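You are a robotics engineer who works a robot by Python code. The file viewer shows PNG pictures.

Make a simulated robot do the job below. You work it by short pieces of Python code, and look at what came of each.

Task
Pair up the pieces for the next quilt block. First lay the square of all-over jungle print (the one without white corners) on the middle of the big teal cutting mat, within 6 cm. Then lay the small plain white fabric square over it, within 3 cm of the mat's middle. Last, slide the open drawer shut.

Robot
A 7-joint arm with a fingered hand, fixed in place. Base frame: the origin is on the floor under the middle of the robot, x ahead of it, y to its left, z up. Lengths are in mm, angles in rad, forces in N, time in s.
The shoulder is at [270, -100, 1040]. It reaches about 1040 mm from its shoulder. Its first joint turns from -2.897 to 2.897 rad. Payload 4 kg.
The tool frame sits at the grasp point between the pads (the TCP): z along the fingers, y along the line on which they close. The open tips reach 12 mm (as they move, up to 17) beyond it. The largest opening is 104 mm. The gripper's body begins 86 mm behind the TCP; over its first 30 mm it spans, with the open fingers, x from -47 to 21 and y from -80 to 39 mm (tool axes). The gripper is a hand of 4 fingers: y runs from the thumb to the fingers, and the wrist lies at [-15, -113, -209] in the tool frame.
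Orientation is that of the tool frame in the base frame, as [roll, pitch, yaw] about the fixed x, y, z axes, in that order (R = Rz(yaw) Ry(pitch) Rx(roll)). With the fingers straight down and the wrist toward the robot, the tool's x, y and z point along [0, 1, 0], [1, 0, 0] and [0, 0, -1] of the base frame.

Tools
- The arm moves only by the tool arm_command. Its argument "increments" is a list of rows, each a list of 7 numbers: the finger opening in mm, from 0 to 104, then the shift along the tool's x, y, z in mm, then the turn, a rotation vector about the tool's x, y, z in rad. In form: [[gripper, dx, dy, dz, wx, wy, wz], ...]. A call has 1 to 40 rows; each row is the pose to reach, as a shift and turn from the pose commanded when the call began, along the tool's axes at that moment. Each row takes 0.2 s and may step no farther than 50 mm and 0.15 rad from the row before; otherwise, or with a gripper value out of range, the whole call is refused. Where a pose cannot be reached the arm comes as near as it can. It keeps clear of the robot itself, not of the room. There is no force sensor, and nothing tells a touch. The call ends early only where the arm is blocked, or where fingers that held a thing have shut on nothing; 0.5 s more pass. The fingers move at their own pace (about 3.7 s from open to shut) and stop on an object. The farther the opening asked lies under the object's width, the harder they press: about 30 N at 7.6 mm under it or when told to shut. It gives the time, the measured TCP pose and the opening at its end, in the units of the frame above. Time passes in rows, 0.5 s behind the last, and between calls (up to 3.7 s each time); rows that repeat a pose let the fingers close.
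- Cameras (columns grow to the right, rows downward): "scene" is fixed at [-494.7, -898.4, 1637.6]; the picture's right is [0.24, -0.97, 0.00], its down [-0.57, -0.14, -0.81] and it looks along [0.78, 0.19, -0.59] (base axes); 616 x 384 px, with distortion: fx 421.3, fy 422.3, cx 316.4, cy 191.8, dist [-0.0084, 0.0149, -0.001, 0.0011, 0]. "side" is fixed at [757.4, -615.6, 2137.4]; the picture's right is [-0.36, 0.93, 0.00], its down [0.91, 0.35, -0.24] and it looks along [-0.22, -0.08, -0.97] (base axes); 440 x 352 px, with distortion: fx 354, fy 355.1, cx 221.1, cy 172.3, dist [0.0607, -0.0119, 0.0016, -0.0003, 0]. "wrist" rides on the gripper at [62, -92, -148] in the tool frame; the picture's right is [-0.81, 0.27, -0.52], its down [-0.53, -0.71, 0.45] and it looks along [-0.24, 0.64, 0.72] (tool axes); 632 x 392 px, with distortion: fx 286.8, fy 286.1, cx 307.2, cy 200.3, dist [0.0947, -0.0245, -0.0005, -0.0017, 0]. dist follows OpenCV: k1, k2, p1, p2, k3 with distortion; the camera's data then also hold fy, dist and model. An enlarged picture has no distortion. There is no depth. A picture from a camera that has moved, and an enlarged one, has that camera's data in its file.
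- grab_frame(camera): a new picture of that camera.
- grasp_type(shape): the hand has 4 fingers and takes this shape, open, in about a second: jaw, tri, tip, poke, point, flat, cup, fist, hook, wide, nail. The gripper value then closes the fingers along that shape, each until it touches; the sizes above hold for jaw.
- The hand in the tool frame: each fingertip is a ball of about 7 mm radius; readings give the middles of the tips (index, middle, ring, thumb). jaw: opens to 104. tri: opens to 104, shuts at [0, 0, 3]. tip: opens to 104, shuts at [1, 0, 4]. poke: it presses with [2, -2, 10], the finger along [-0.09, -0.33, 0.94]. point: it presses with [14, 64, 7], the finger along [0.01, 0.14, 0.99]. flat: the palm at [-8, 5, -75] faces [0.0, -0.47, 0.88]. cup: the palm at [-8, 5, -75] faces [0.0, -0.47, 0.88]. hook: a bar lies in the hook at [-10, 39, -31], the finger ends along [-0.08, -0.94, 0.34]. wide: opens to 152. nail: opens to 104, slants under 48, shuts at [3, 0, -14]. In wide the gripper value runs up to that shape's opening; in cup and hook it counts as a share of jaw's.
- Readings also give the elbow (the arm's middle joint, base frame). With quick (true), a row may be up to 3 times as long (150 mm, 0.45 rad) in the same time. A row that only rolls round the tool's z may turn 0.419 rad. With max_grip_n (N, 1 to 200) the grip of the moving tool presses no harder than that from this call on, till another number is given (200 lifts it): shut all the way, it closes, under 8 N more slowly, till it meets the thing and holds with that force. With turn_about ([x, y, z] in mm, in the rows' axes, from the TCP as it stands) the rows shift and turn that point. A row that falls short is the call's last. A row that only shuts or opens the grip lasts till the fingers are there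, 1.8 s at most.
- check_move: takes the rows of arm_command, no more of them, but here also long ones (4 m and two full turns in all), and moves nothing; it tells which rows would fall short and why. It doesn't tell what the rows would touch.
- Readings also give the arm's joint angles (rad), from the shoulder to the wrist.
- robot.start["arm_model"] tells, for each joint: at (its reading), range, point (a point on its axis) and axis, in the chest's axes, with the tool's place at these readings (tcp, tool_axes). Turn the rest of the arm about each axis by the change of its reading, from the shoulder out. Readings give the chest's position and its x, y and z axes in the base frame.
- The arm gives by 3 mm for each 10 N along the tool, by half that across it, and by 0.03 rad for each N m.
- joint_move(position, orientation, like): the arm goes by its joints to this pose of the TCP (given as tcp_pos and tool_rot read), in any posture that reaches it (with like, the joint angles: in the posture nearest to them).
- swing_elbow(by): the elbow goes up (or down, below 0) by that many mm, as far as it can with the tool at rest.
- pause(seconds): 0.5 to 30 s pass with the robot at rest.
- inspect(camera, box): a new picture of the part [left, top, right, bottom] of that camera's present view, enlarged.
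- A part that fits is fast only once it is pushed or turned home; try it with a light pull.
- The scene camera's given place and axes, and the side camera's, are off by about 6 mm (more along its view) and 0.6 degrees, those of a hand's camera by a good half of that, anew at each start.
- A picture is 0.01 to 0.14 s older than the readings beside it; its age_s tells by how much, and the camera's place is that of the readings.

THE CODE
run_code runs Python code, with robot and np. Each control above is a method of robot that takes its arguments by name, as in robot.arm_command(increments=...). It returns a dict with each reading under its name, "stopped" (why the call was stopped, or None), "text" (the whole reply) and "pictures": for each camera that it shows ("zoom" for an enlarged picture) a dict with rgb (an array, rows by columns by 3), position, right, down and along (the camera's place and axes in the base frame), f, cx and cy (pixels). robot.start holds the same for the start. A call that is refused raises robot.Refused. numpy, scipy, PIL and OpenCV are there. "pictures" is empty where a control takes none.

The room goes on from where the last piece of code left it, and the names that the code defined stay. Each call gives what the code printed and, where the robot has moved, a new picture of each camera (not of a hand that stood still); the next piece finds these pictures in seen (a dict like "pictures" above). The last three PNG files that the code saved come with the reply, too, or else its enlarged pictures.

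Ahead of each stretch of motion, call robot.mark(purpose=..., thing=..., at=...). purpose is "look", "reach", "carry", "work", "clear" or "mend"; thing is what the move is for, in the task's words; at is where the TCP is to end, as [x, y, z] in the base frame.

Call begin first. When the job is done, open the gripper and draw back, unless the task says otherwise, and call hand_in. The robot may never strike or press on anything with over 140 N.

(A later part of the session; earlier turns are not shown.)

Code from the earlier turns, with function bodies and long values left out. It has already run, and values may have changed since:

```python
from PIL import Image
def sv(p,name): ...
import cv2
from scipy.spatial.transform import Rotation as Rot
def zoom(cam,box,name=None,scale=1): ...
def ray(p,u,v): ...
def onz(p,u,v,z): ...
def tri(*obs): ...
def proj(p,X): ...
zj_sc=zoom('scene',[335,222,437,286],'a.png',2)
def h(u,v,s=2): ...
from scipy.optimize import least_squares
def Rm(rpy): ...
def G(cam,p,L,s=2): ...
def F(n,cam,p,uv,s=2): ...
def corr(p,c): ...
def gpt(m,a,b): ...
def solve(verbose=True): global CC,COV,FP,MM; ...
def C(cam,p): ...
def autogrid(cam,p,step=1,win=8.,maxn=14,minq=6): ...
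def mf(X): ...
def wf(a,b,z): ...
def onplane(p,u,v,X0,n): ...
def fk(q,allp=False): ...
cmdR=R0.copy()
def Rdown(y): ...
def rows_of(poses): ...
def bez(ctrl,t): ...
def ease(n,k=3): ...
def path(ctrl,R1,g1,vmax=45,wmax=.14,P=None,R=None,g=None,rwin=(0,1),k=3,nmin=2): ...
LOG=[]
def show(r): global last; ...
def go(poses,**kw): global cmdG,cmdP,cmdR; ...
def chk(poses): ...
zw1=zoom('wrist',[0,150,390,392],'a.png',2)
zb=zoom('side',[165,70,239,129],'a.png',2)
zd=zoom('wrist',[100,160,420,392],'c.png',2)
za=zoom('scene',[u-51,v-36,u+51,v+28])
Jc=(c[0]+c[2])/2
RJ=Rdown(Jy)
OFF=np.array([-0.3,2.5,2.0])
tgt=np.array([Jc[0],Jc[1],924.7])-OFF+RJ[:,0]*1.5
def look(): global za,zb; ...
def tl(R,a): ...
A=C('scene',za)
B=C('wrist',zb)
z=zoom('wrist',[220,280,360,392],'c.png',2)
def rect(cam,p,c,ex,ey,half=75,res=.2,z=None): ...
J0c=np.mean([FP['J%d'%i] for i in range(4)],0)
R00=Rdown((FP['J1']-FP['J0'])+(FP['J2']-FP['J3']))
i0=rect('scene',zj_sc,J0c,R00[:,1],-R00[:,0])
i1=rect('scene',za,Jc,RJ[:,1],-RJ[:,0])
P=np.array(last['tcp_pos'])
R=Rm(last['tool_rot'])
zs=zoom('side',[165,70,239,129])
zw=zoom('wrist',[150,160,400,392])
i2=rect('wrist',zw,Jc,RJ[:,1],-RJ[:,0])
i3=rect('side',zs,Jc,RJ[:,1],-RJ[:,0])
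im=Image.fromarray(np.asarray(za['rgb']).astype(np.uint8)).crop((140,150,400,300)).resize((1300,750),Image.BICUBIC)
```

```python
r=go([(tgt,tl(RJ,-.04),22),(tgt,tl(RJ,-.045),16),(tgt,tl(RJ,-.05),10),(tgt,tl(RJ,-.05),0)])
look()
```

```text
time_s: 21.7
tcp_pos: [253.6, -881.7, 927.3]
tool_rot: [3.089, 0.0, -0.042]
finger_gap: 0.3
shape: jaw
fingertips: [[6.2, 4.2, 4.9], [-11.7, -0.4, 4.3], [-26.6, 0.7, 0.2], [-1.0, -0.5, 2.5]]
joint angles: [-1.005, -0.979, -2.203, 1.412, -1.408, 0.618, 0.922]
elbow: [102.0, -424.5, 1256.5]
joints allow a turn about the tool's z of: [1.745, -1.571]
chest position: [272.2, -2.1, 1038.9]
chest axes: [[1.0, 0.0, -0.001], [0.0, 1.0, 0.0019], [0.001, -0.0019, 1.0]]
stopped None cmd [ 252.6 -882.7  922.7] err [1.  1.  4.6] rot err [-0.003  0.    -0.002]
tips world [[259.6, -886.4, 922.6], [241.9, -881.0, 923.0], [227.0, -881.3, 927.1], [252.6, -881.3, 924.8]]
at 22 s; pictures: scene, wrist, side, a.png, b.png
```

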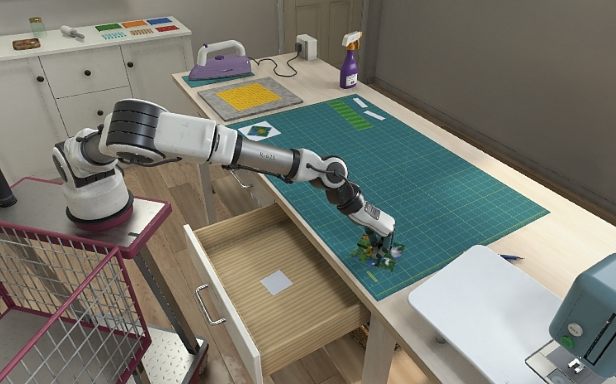

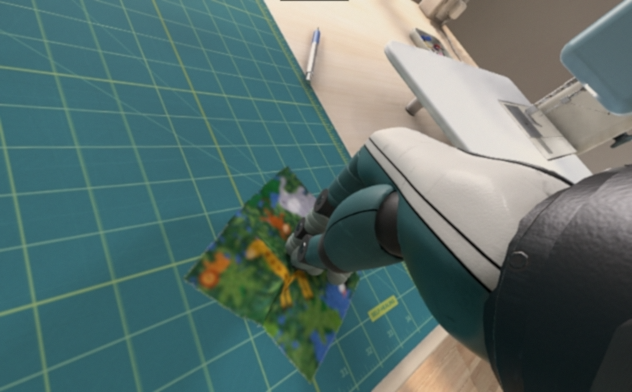

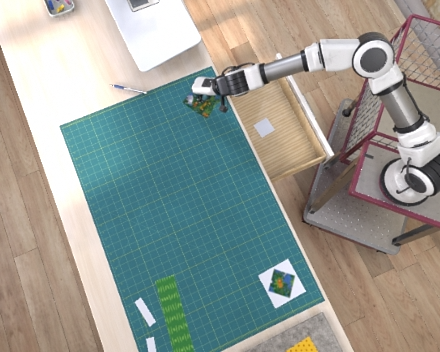

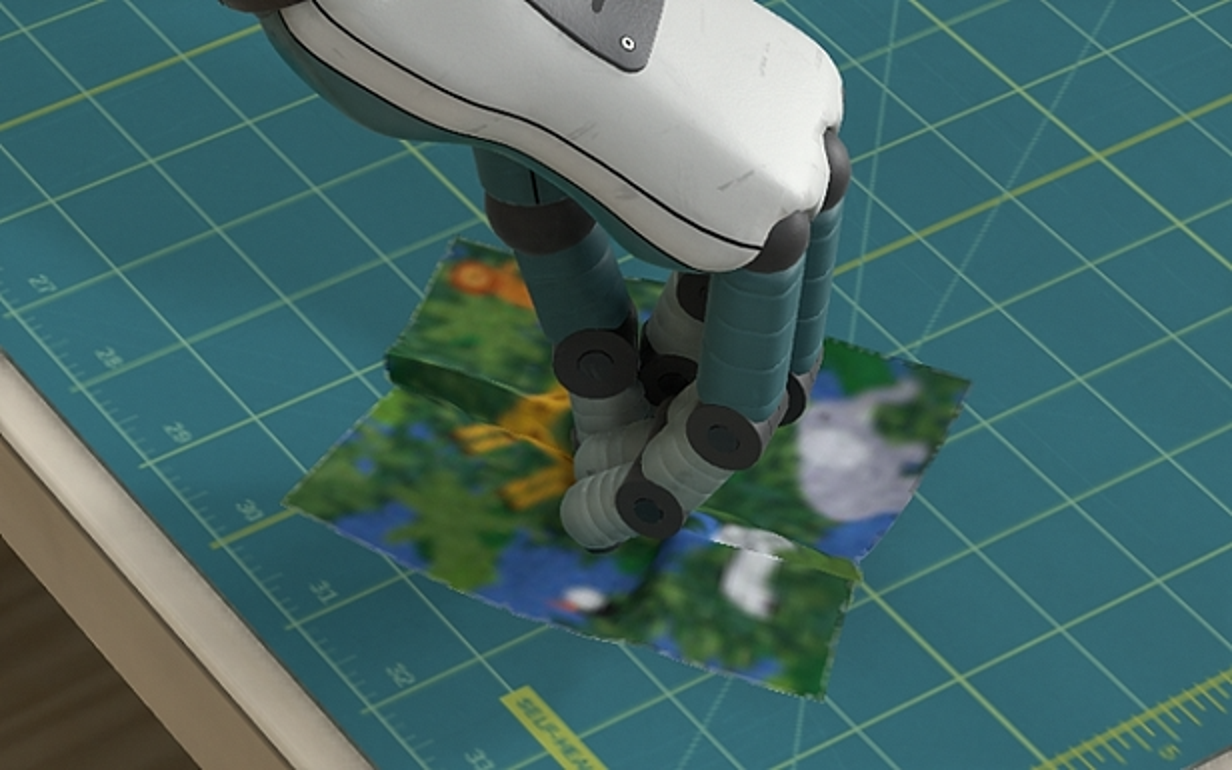

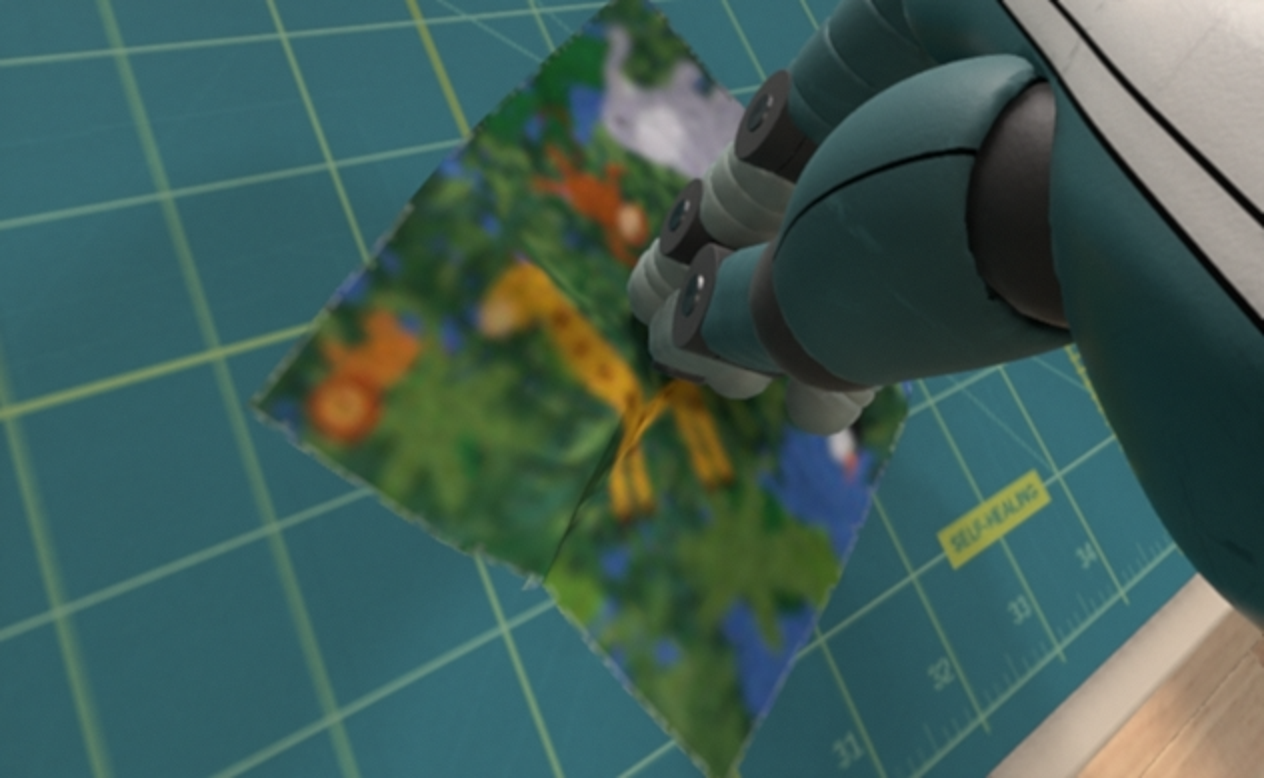

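```python
robot.mark(purpose='carry',thing='square of all-over jungle print',at=[642,-792,932])
Rh=cmdR.copy()
r=go([(tgt+[0,0,d],Rh,0) for d in (4,10,18,26,32)])
look()
```

```text
time_s: 23.3
tcp_pos: [252.2, -881.4, 957.2]
tool_rot: [3.089, 0.001, -0.044]
finger_gap: 0.3
shape: jaw
fingertips: [[6.2, 4.2, 4.9], [-11.6, 2.5, 2.8], [-27.4, 4.5, 0.0], [-0.7, -2.3, 3.3]]
joint angles: [-0.99, -0.955, -2.162, 1.393, -1.354, 0.66, 0.86]
elbow: [101.0, -418.3, 1269.6]
joints allow a turn about the tool's z of: [1.745, -1.571]
chest position: [272.0, -1.6, 1038.5]
chest axes: [[1.0, 0.0, -0.001], [0.0, 1.0, 0.0025], [0.001, -0.0025, 1.0]]
stopped None cmd [ 252.6 -882.7  954.7] err [-0.4  1.3  2.5] rot err [-0.003 -0.001 -0.   ]
tips world [[258.2, -886.1, 952.5], [240.5, -883.5, 954.5], [224.6, -884.7, 957.5], [251.6, -879.2, 953.8]]
at 24 s; pictures: scene, wrist, side, a.png, b.png
```

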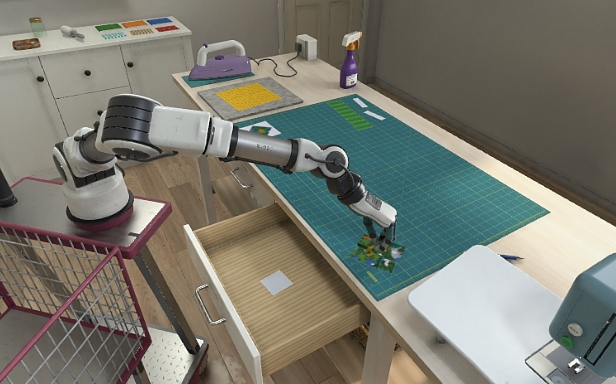

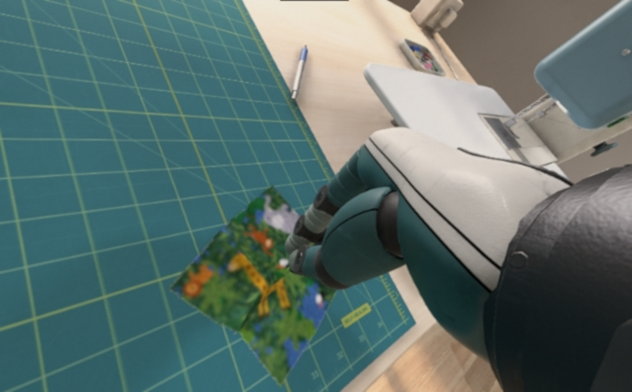

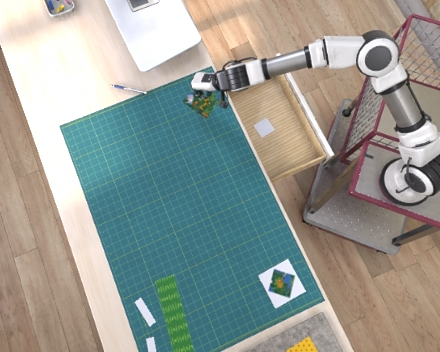

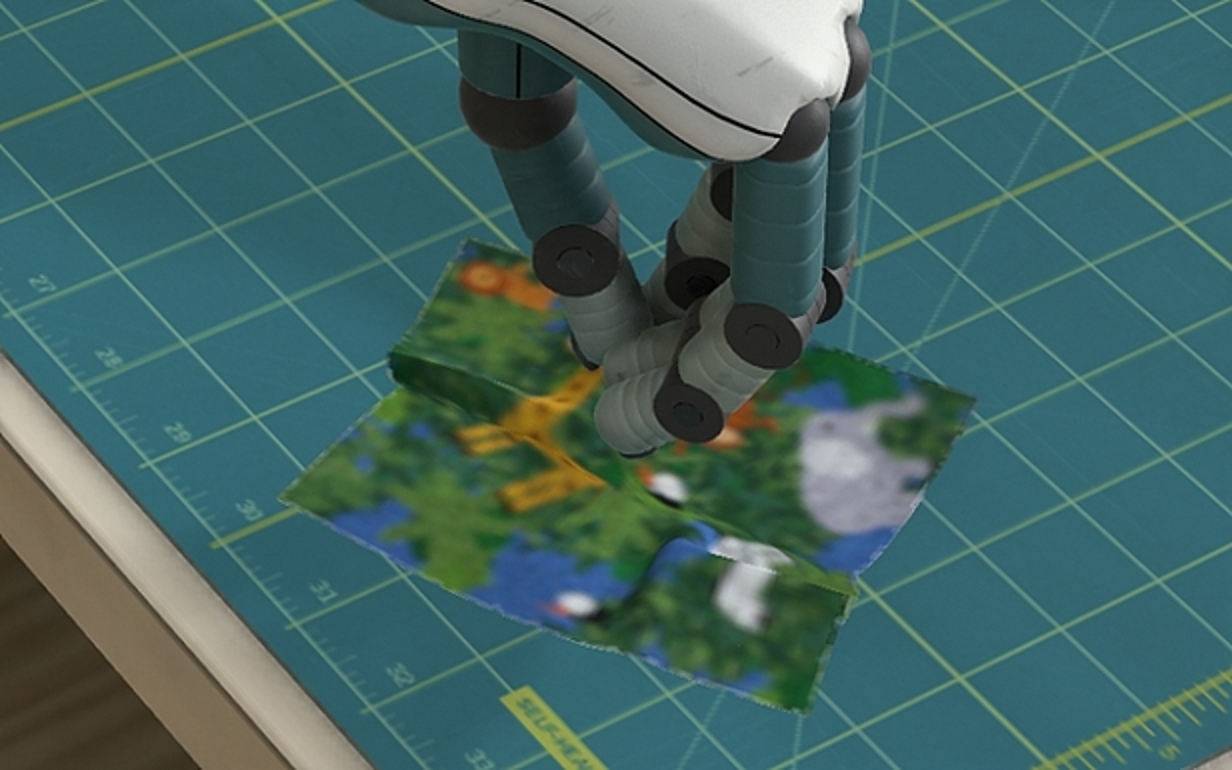

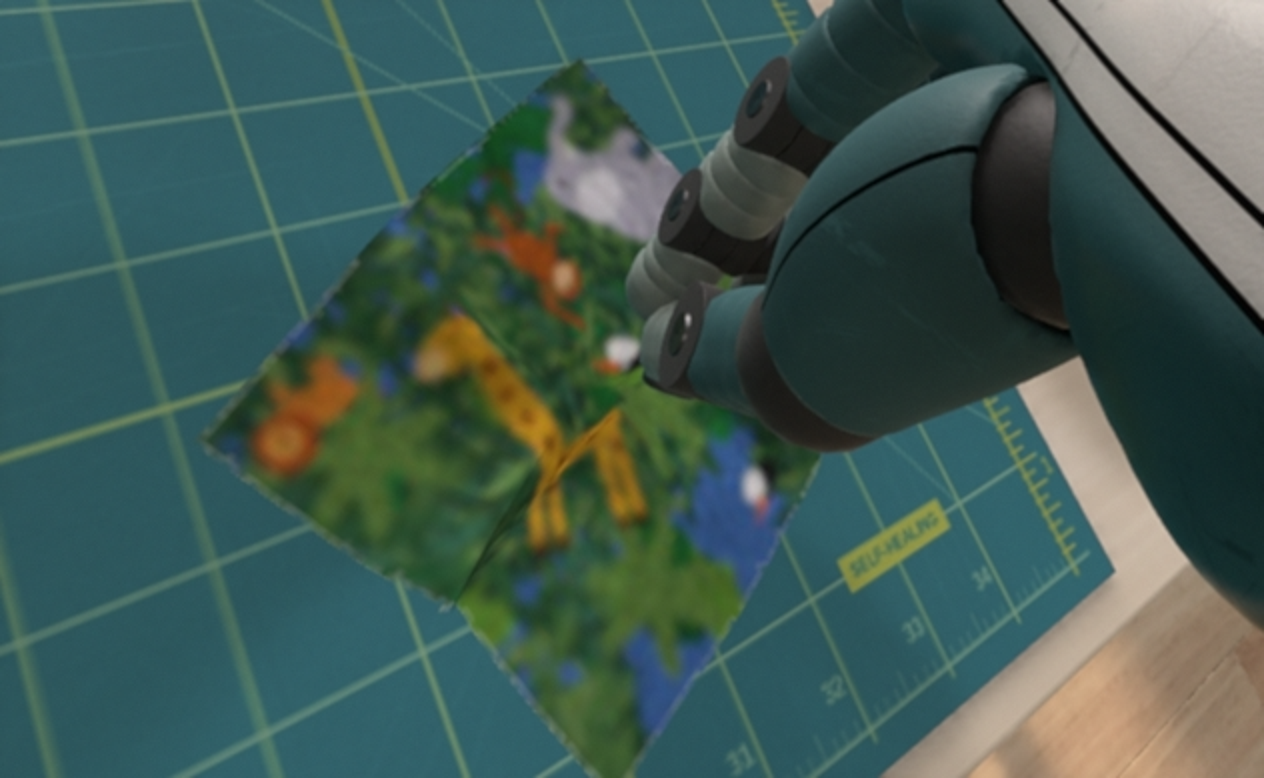

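```python
zs=zoom('side',[165,74,239,133],'b.png',2);zw=zoom('wrist',[150,170,400,392])
i1=rect('scene',za,Jc,RJ[:,1],-RJ[:,0]);i2=rect('wrist',zw,Jc,RJ[:,1],-RJ[:,0]);i3=rect('side',zs,Jc,RJ[:,1],-RJ[:,0])
Image.fromarray(np.vstack([np.hstack([i0,i1]),np.hstack([i2,i3])])).save('a.png')
im=Image.fromarray(np.clip(np.asarray(za['rgb'])*1.5,0,255).astype(np.uint8)).crop((130,110,500,365)).resize((1480,1020),Image.LANCZOS);im.save('c.png')
```

```text
at 24 s; pictures: b.png, a.png, c.png
```

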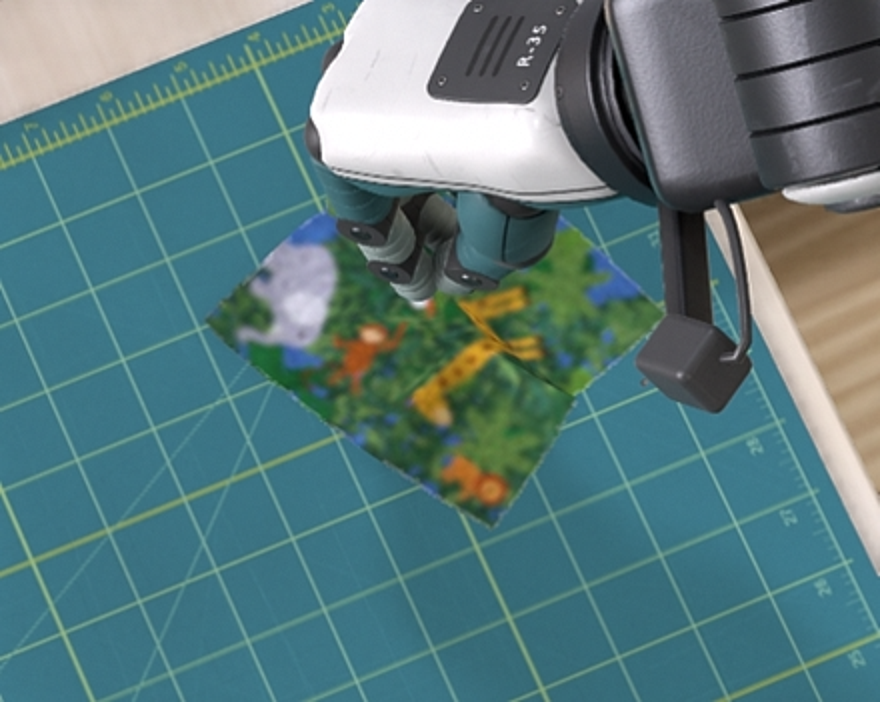

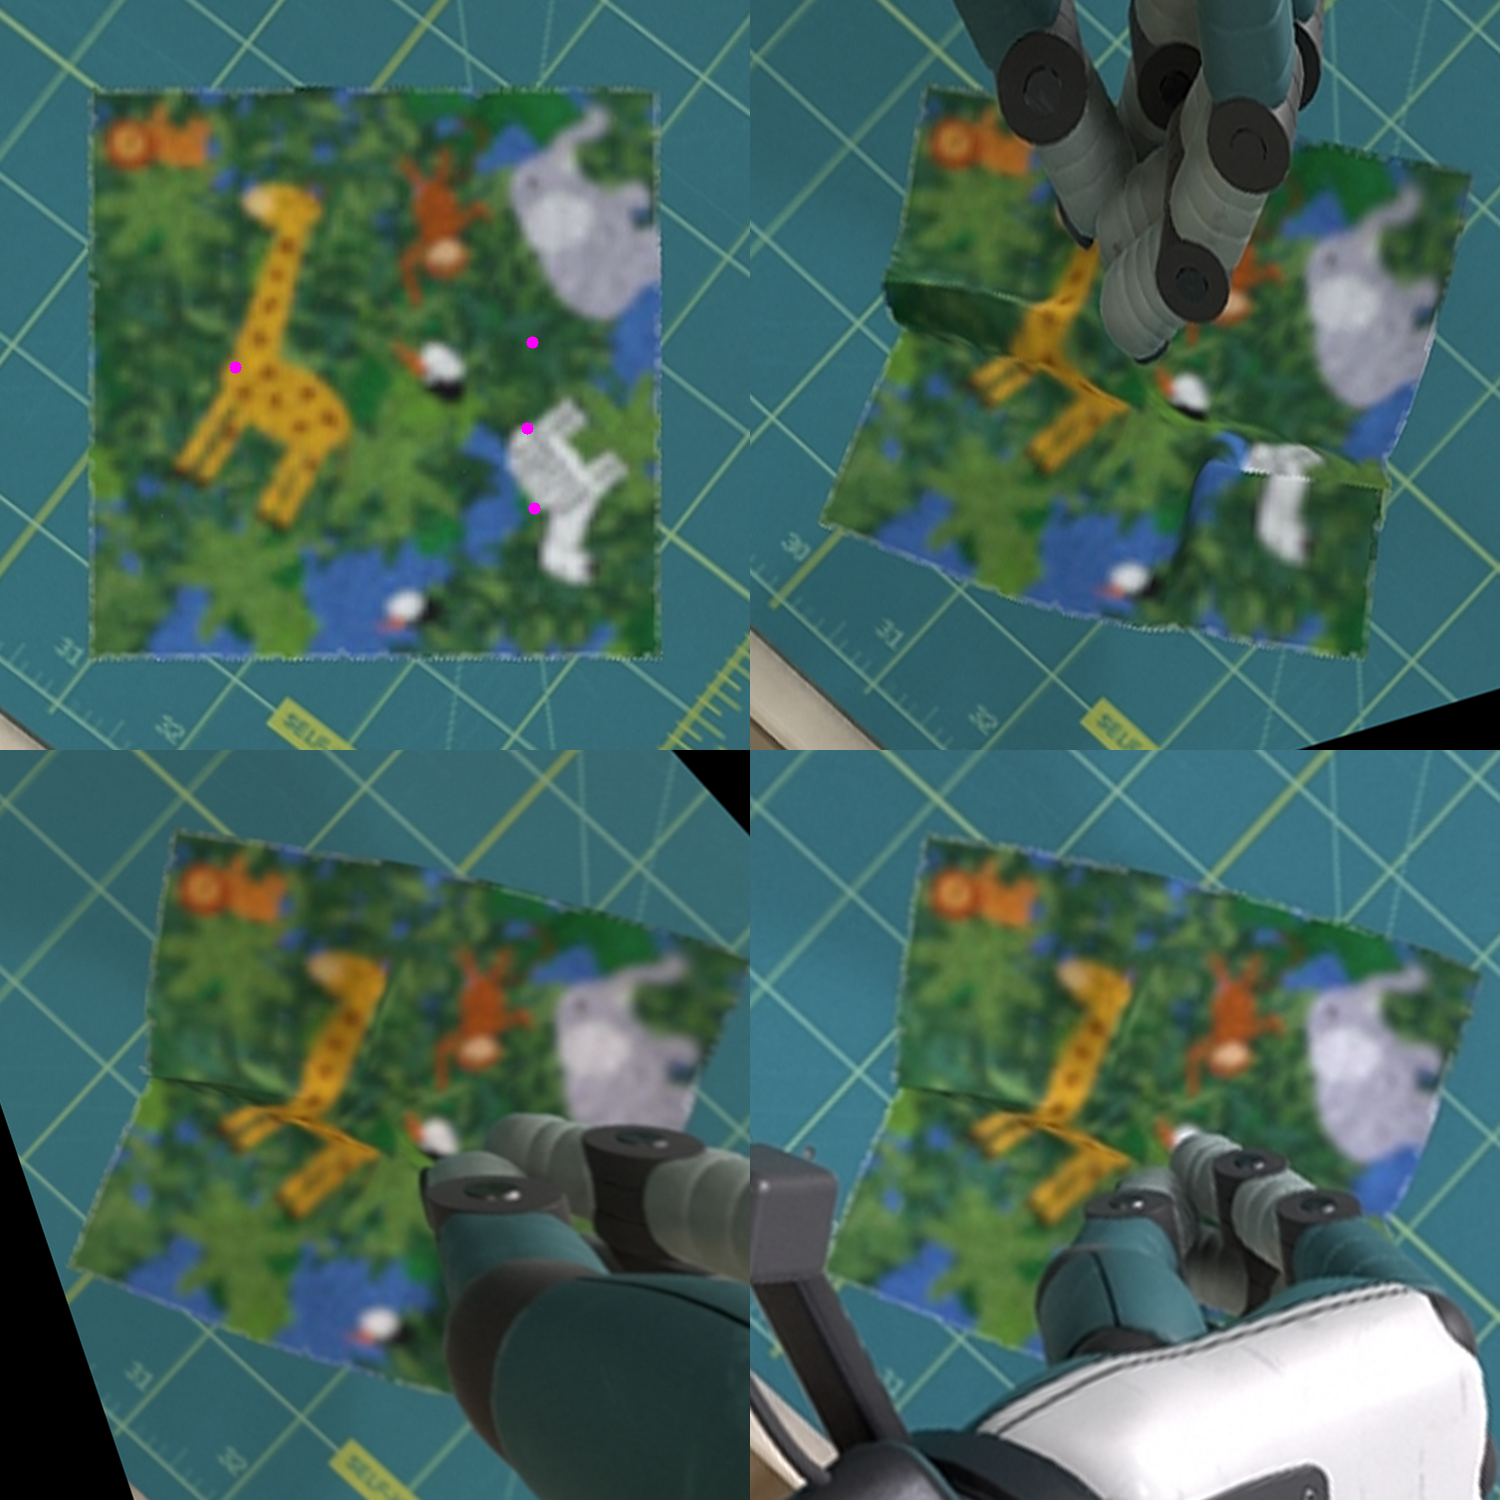

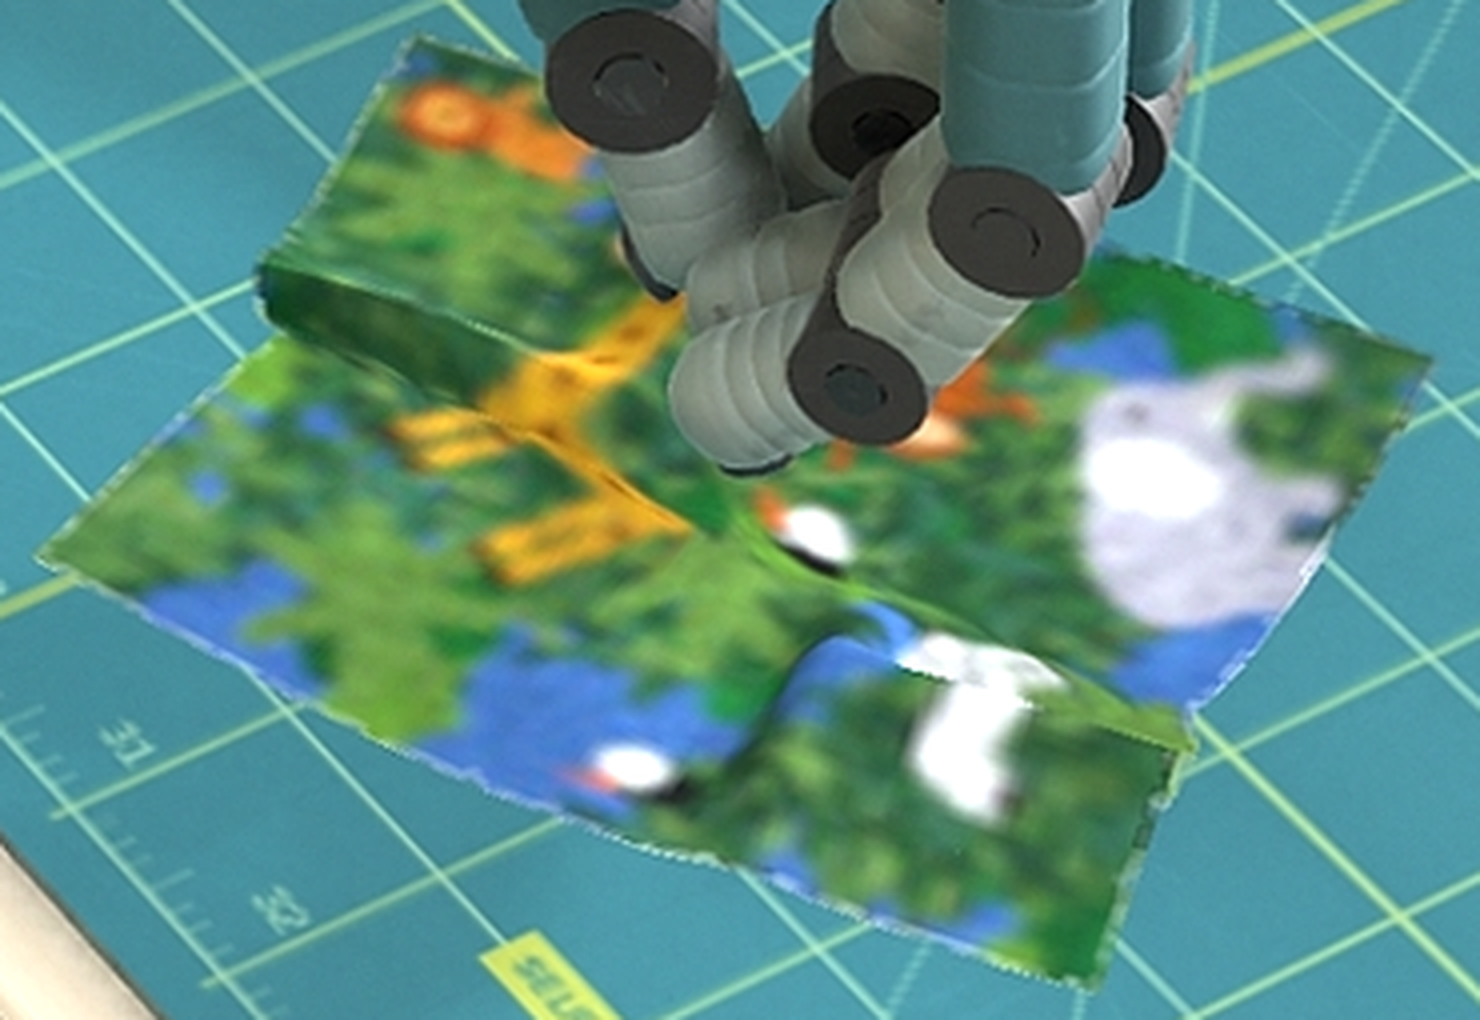

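```python
ang=np.radians(15)
RS=Rdown(RJ[:,0]*np.cos(ang)+RJ[:,1]*np.sin(ang));print(RS)
sc0=Jc+3*RJ[:,1]-4*RJ[:,0]
tg2=np.array([sc0[0]+.3,sc0[1]-1.5,922.7])
robot.mark(purpose='mend',thing='square of all-over jungle print',at=[float(x) for x in tg2+OFF])
pp=path([tg2+[0,0,30],tg2+[0,0,12]],tl(RS,-.015),32,k=2)
c=chk(pp)
if 'every row is in reach' in c['text']:
    r=go(pp);look()
```

```text
[[ 0.301  0.953  0.   ]
 [ 0.953 -0.301  0.   ]
 [ 0.     0.    -1.   ]]
11 every row is in reach
fingertips at the last pose, as now bent (base frame): [[253.0, -879.0, 932.0], [246.0, -893.0, 933.0], [242.0, -910.0, 937.0], [242.0, -882.0, 934.0]]
time_s: 26.2
tcp_pos: [244.3, -884.4, 936.6]
tool_rot: [3.125, -0.001, 1.261]
finger_gap: 32.2
shape: jaw
fingertips: [[5.9, 23.6, 4.7], [-11.6, 22.9, 4.4], [-27.2, 22.9, 0.6], [-0.1, -22.7, 1.5]]
joint angles: [-1.061, -1.388, -1.681, 0.691, -0.777, 1.337, -1.134]
elbow: [98.5, -481.9, 1113.7]
joints allow a turn about the tool's z of: [2.967, -0.175]
chest position: [271.9, -2.0, 1038.5]
chest axes: [[1.0, -0.0001, -0.001], [0.0001, 1.0, 0.0028], [0.001, -0.0028, 1.0]]
stopped None cmd [ 247.  -884.4  934.7] err [-2.7  0.   1.9] rot err [-0.002  0.001  0.004]
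tips world [[268.6, -886.0, 932.3], [262.6, -902.4, 932.6], [257.8, -917.3, 936.4], [222.7, -877.6, 934.7]]
at 26 s; pictures: scene, wrist, side, a.png, b.png
```

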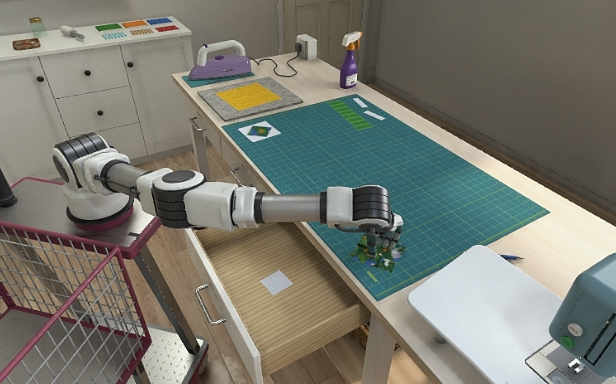

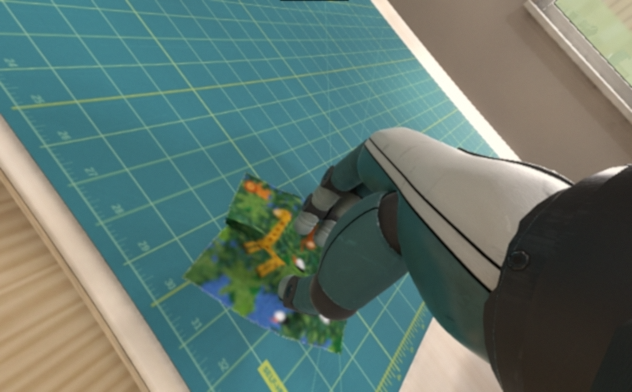

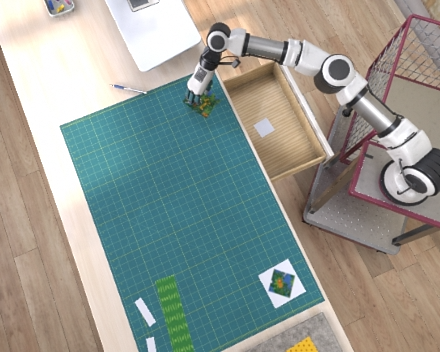

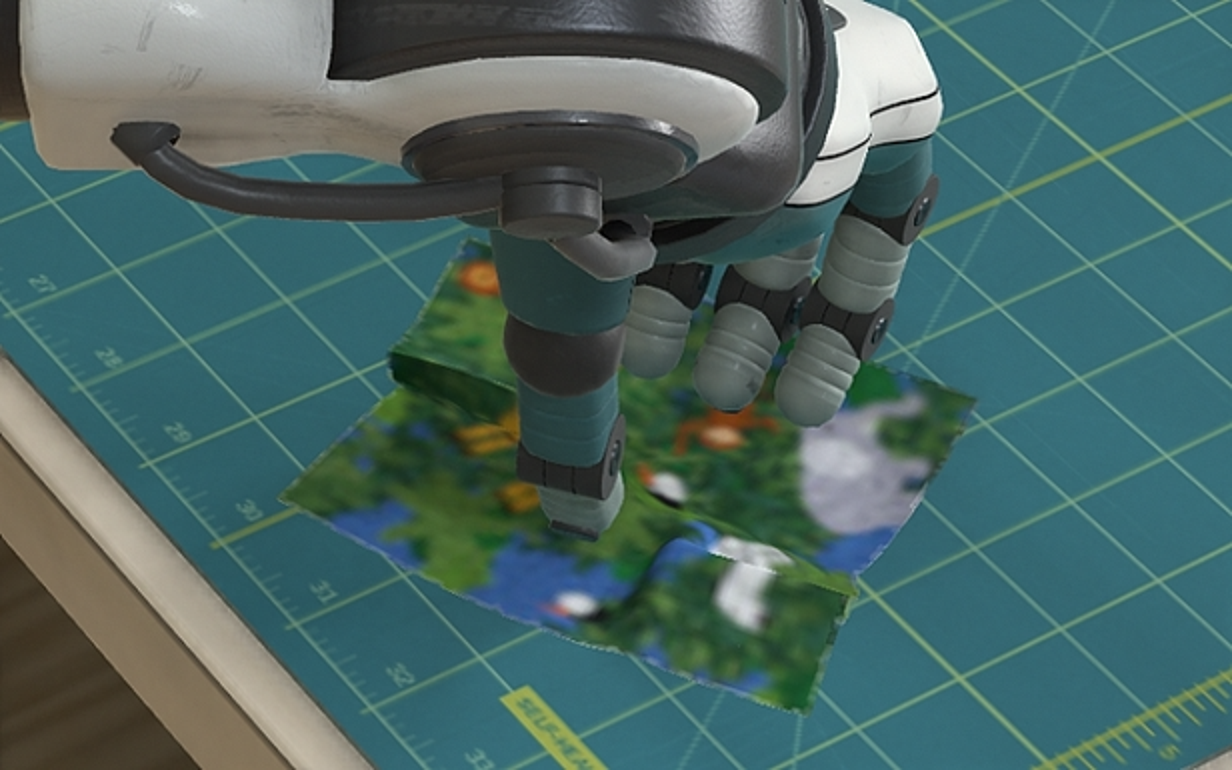

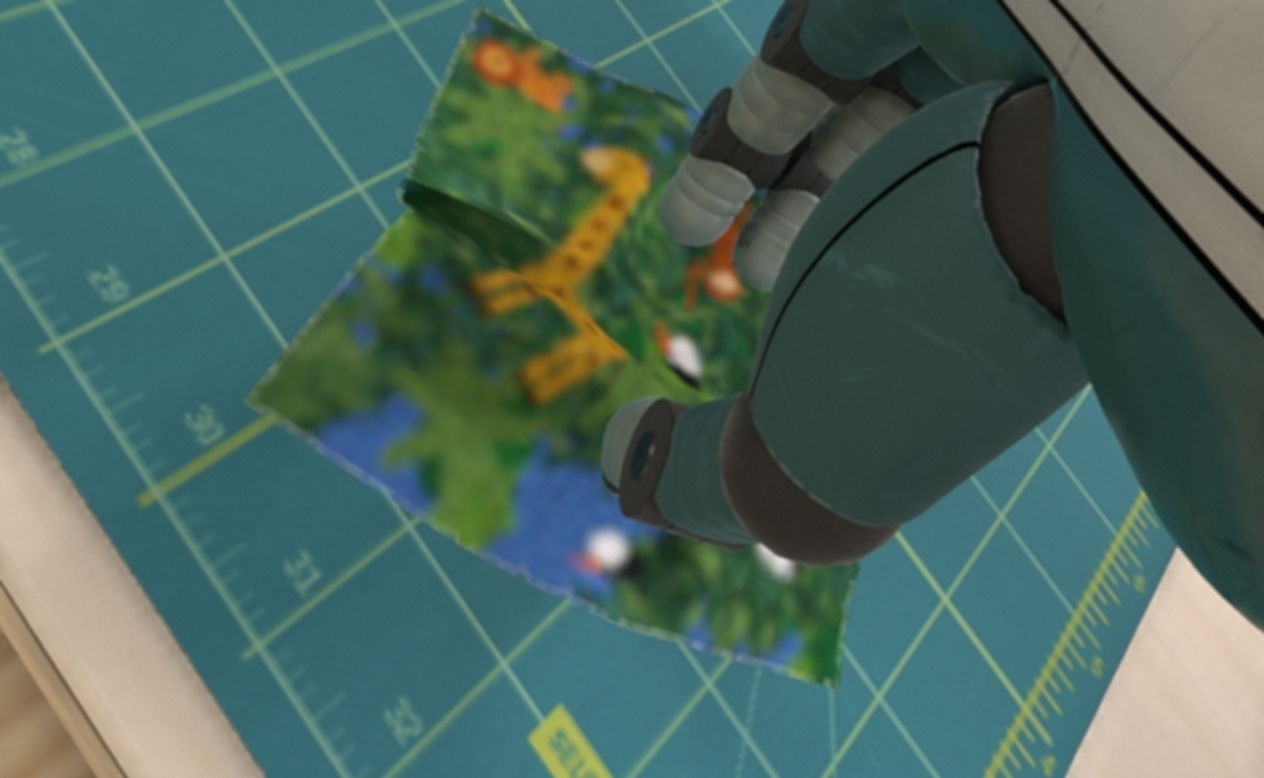

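```python
def relpose(p,r,verbose=True):
    g=autogrid('wrist',p,maxn=40,win=10,minq=5)
    q=C('wrist',p)
    def res(c): 
        qq=corr(q,c);return np.r_[np.concatenate([proj(qq,gpt(MM,*ab))[0]-uv for _,_,ab,uv in g])/.5,c/np.array([3,3,3,.005,.005,.005])]
    o=least_squares(res,np.zeros(6),x_scale='jac',loss='soft_l1');qq=corr(q,o.x)
    M0=np.stack([q['right'],q['down'],q['along']],1);M1=np.stack([qq['right'],qq['down'],qq['along']],1);D=M1@M0.T
    P=qq['position']+D@(np.array(r['tcp_pos'])-q['position']);R=D@Rm(r['tool_rot'])
    if verbose: print('read',r['tcp_pos'],'seen',P.round(1),'drot',Rot.from_matrix(D).as_rotvec(),'tip bottoms',[round((P+R@np.array(t))[2]-rr,1) for t,rr in zip(r['fingertips'],(7,7,7,8))],'rms',o.fun.std().round(2))
    return P,R
for i,l in enumerate(LOG): print(i,l[3]['time_s'],l[3]['tcp_pos'])
relpose(zw1,LOG[1][3]);relpose(zd,LOG[3][3]);relpose(corr(B,-CC[2]),LOG[7][3]);relpose(zw,LOG[9][3])
relpose(zoom('wrist',[0,60,460,392]),last);
```

```text
0 0.9 [406.5, -345.4, 1104.1]
1 5.5 [249.7, -894.3, 962.8]
2 7.0 [248.6, -900.3, 928.5]
3 10.4 [249.3, -902.0, 929.5]
4 13.4 [247.9, -898.8, 951.1]
5 14.3 [248.0, -898.8, 950.8]
6 16.9 [252.3, -881.1, 934.5]
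7 18.6 [251.5, -882.0, 926.6]
8 21.7 [253.6, -881.7, 927.3]
9 23.3 [252.2, -881.4, 957.2]
10 26.2 [244.3, -884.4, 936.6]
wrist 21 [-0.031 -0.085] [0.127 0.092]
read [249.7, -894.3, 962.8] seen [ 249.6 -894.2  963.2] drot [ 0. -0.  0.] tip bottoms [np.float64(952.8), np.float64(1003.1), np.float64(1011.8), np.float64(950.8)] rms 0.25
wrist 6 [-0.475 -0.185] [0.068 0.051]
read [249.3, -902.0, 929.5] seen [ 249.1 -902.4  929.6] drot [-0.    -0.001  0.   ] tip bottoms [np.float64(917.4), np.float64(970.9), np.float64(978.8), np.float64(918.2)] rms 0.26
wrist 5 [0.297 0.361] [0.123 0.111]
read [251.5, -882.0, 926.6] seen [ 251.5 -881.4  926.5] drot [ 0.    -0.    -0.002] tip bottoms [np.float64(916.2), np.float64(917.1), np.float64(920.1), np.float64(916.5)] rms 0.25
wrist 9 [-0.883  0.549] [0.077 0.094]
read [252.2, -881.4, 957.2] seen [ 251.2 -881.6  957.1] drot [-0.     0.    -0.001] tip bottoms [np.float64(945.4), np.float64(947.5), np.float64(950.4), np.float64(945.7)] rms 0.25
wrist 49 [-1.573  1.846] [0.406 0.542]
read [244.3, -884.4, 936.6] seen [ 242.9 -884.2  936. ] drot [-0.     0.002 -0.003] tip bottoms [np.float64(924.6), np.float64(924.9), np.float64(928.7), np.float64(926.1)] rms 0.18
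at 26 s; pictures: 082_zoom.png
```

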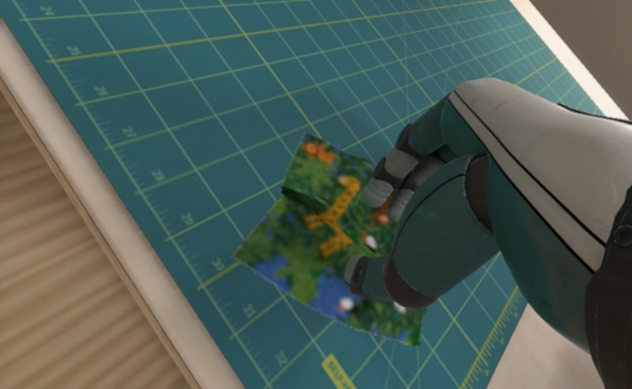

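```python
tg2[2]=925.0
r=go([(tg2+[0,0,4],tl(RS,-.035),32),(tg2,tl(RS,-.045),32),(tg2,tl(RS,-.045),32),(tg2,tl(RS,-.04),37),(tg2,tl(RS,-.035),42),(tg2,tl(RS,-.03),47)])
look()
```

```text
time_s: 27.8
tcp_pos: [246.9, -882.9, 929.4]
tool_rot: [3.115, -0.003, 1.268]
finger_gap: 49.5
shape: jaw
fingertips: [[5.5, 30.2, 4.1], [-11.3, 31.1, 3.2], [-28.5, 30.0, 0.0], [0.3, -34.6, 3.1]]
joint angles: [-1.052, -1.401, -1.677, 0.705, -0.775, 1.323, -1.141]
elbow: [97.8, -482.4, 1106.9]
joints allow a turn about the tool's z of: [2.967, -0.175]
chest position: [272.0, -1.7, 1038.6]
chest axes: [[1.0, 0.0, -0.001], [0.0, 1.0, 0.0026], [0.001, -0.0026, 1.0]]
stopped None cmd [ 247.  -884.4  925. ] err [-0.1  1.5  4.4] rot err [ 0.003  0.003 -0.003]
tips world [[277.5, -886.7, 926.1], [273.3, -903.0, 927.0], [267.0, -919.0, 930.1], [214.1, -872.3, 925.4]]
at 28 s; pictures: scene, wrist, side, a.png, b.png
```

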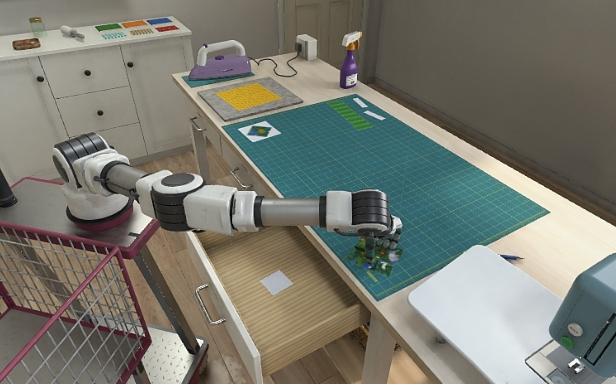

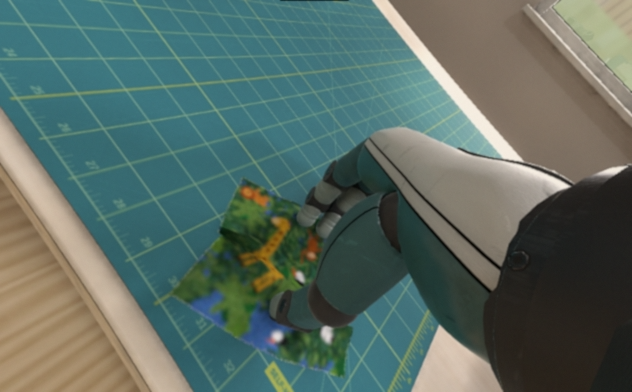

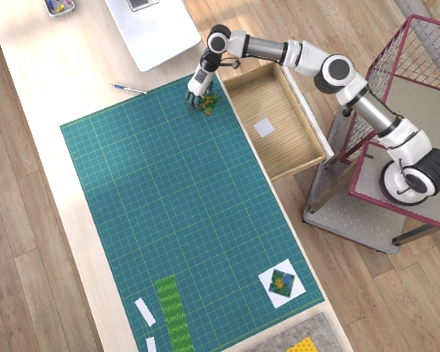

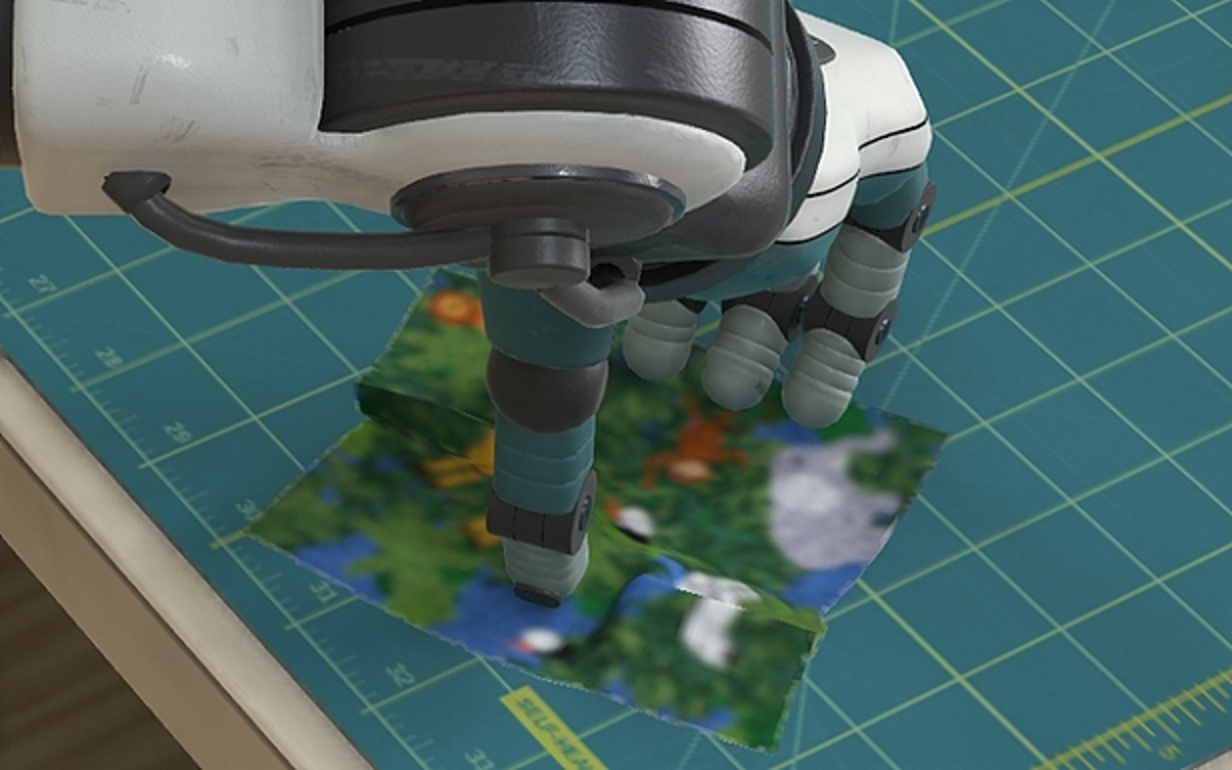

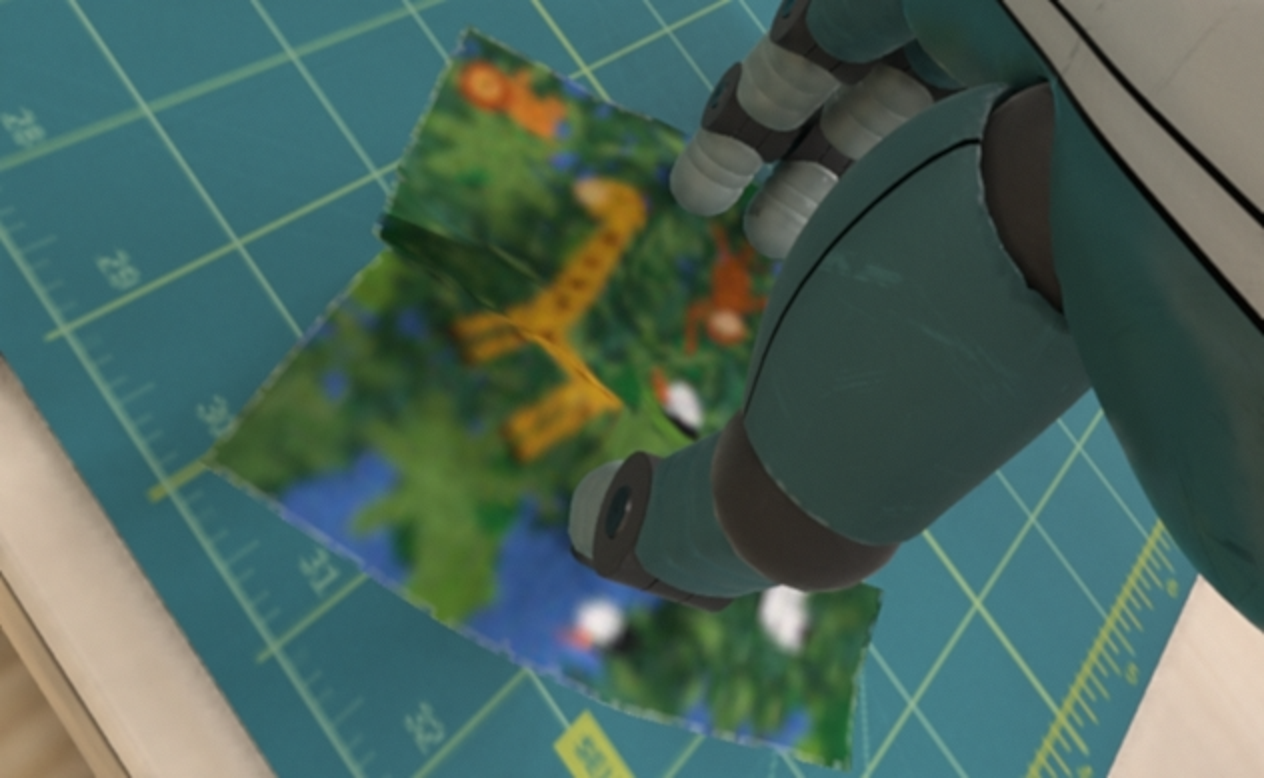

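```python
tg2[2]=923.2
r=go([(tg2,tl(RS,.008),47),(tg2,tl(RS,.008),47)]+[(tg2+RS[:,1]*(g-47)/2,tl(RS,.008),g) for g in (51,55,59)])
look()
```

```text
time_s: 29.3
tcp_pos: [250.5, -884.6, 926.4]
tool_rot: [-3.136, 0.002, 1.265]
finger_gap: 61.2
shape: jaw
fingertips: [[5.9, 41.1, 4.3], [-11.3, 35.7, 4.0], [-28.4, 37.2, 0.0], [-1.1, -37.4, 3.0]]
joint angles: [-1.075, -1.393, -1.693, 0.691, -0.791, 1.33, -1.133]
elbow: [104.3, -488.6, 1109.6]
joints allow a turn about the tool's z of: [2.967, -0.175]
chest position: [271.8, -1.5, 1038.6]
chest axes: [[1.0, 0.0, -0.0009], [0.0, 1.0, 0.0024], [0.0009, -0.0024, 1.0]]
stopped None cmd [ 252.7 -886.2  923.2] err [-2.2  1.6  3.2] rot err [-0.002 -0.002 -0.   ]
tips world [[291.4, -891.3, 921.9], [281.1, -906.1, 922.2], [277.4, -922.9, 926.2], [214.5, -874.4, 923.6]]
at 29 s; pictures: scene, wrist, side, a.png, b.png
```

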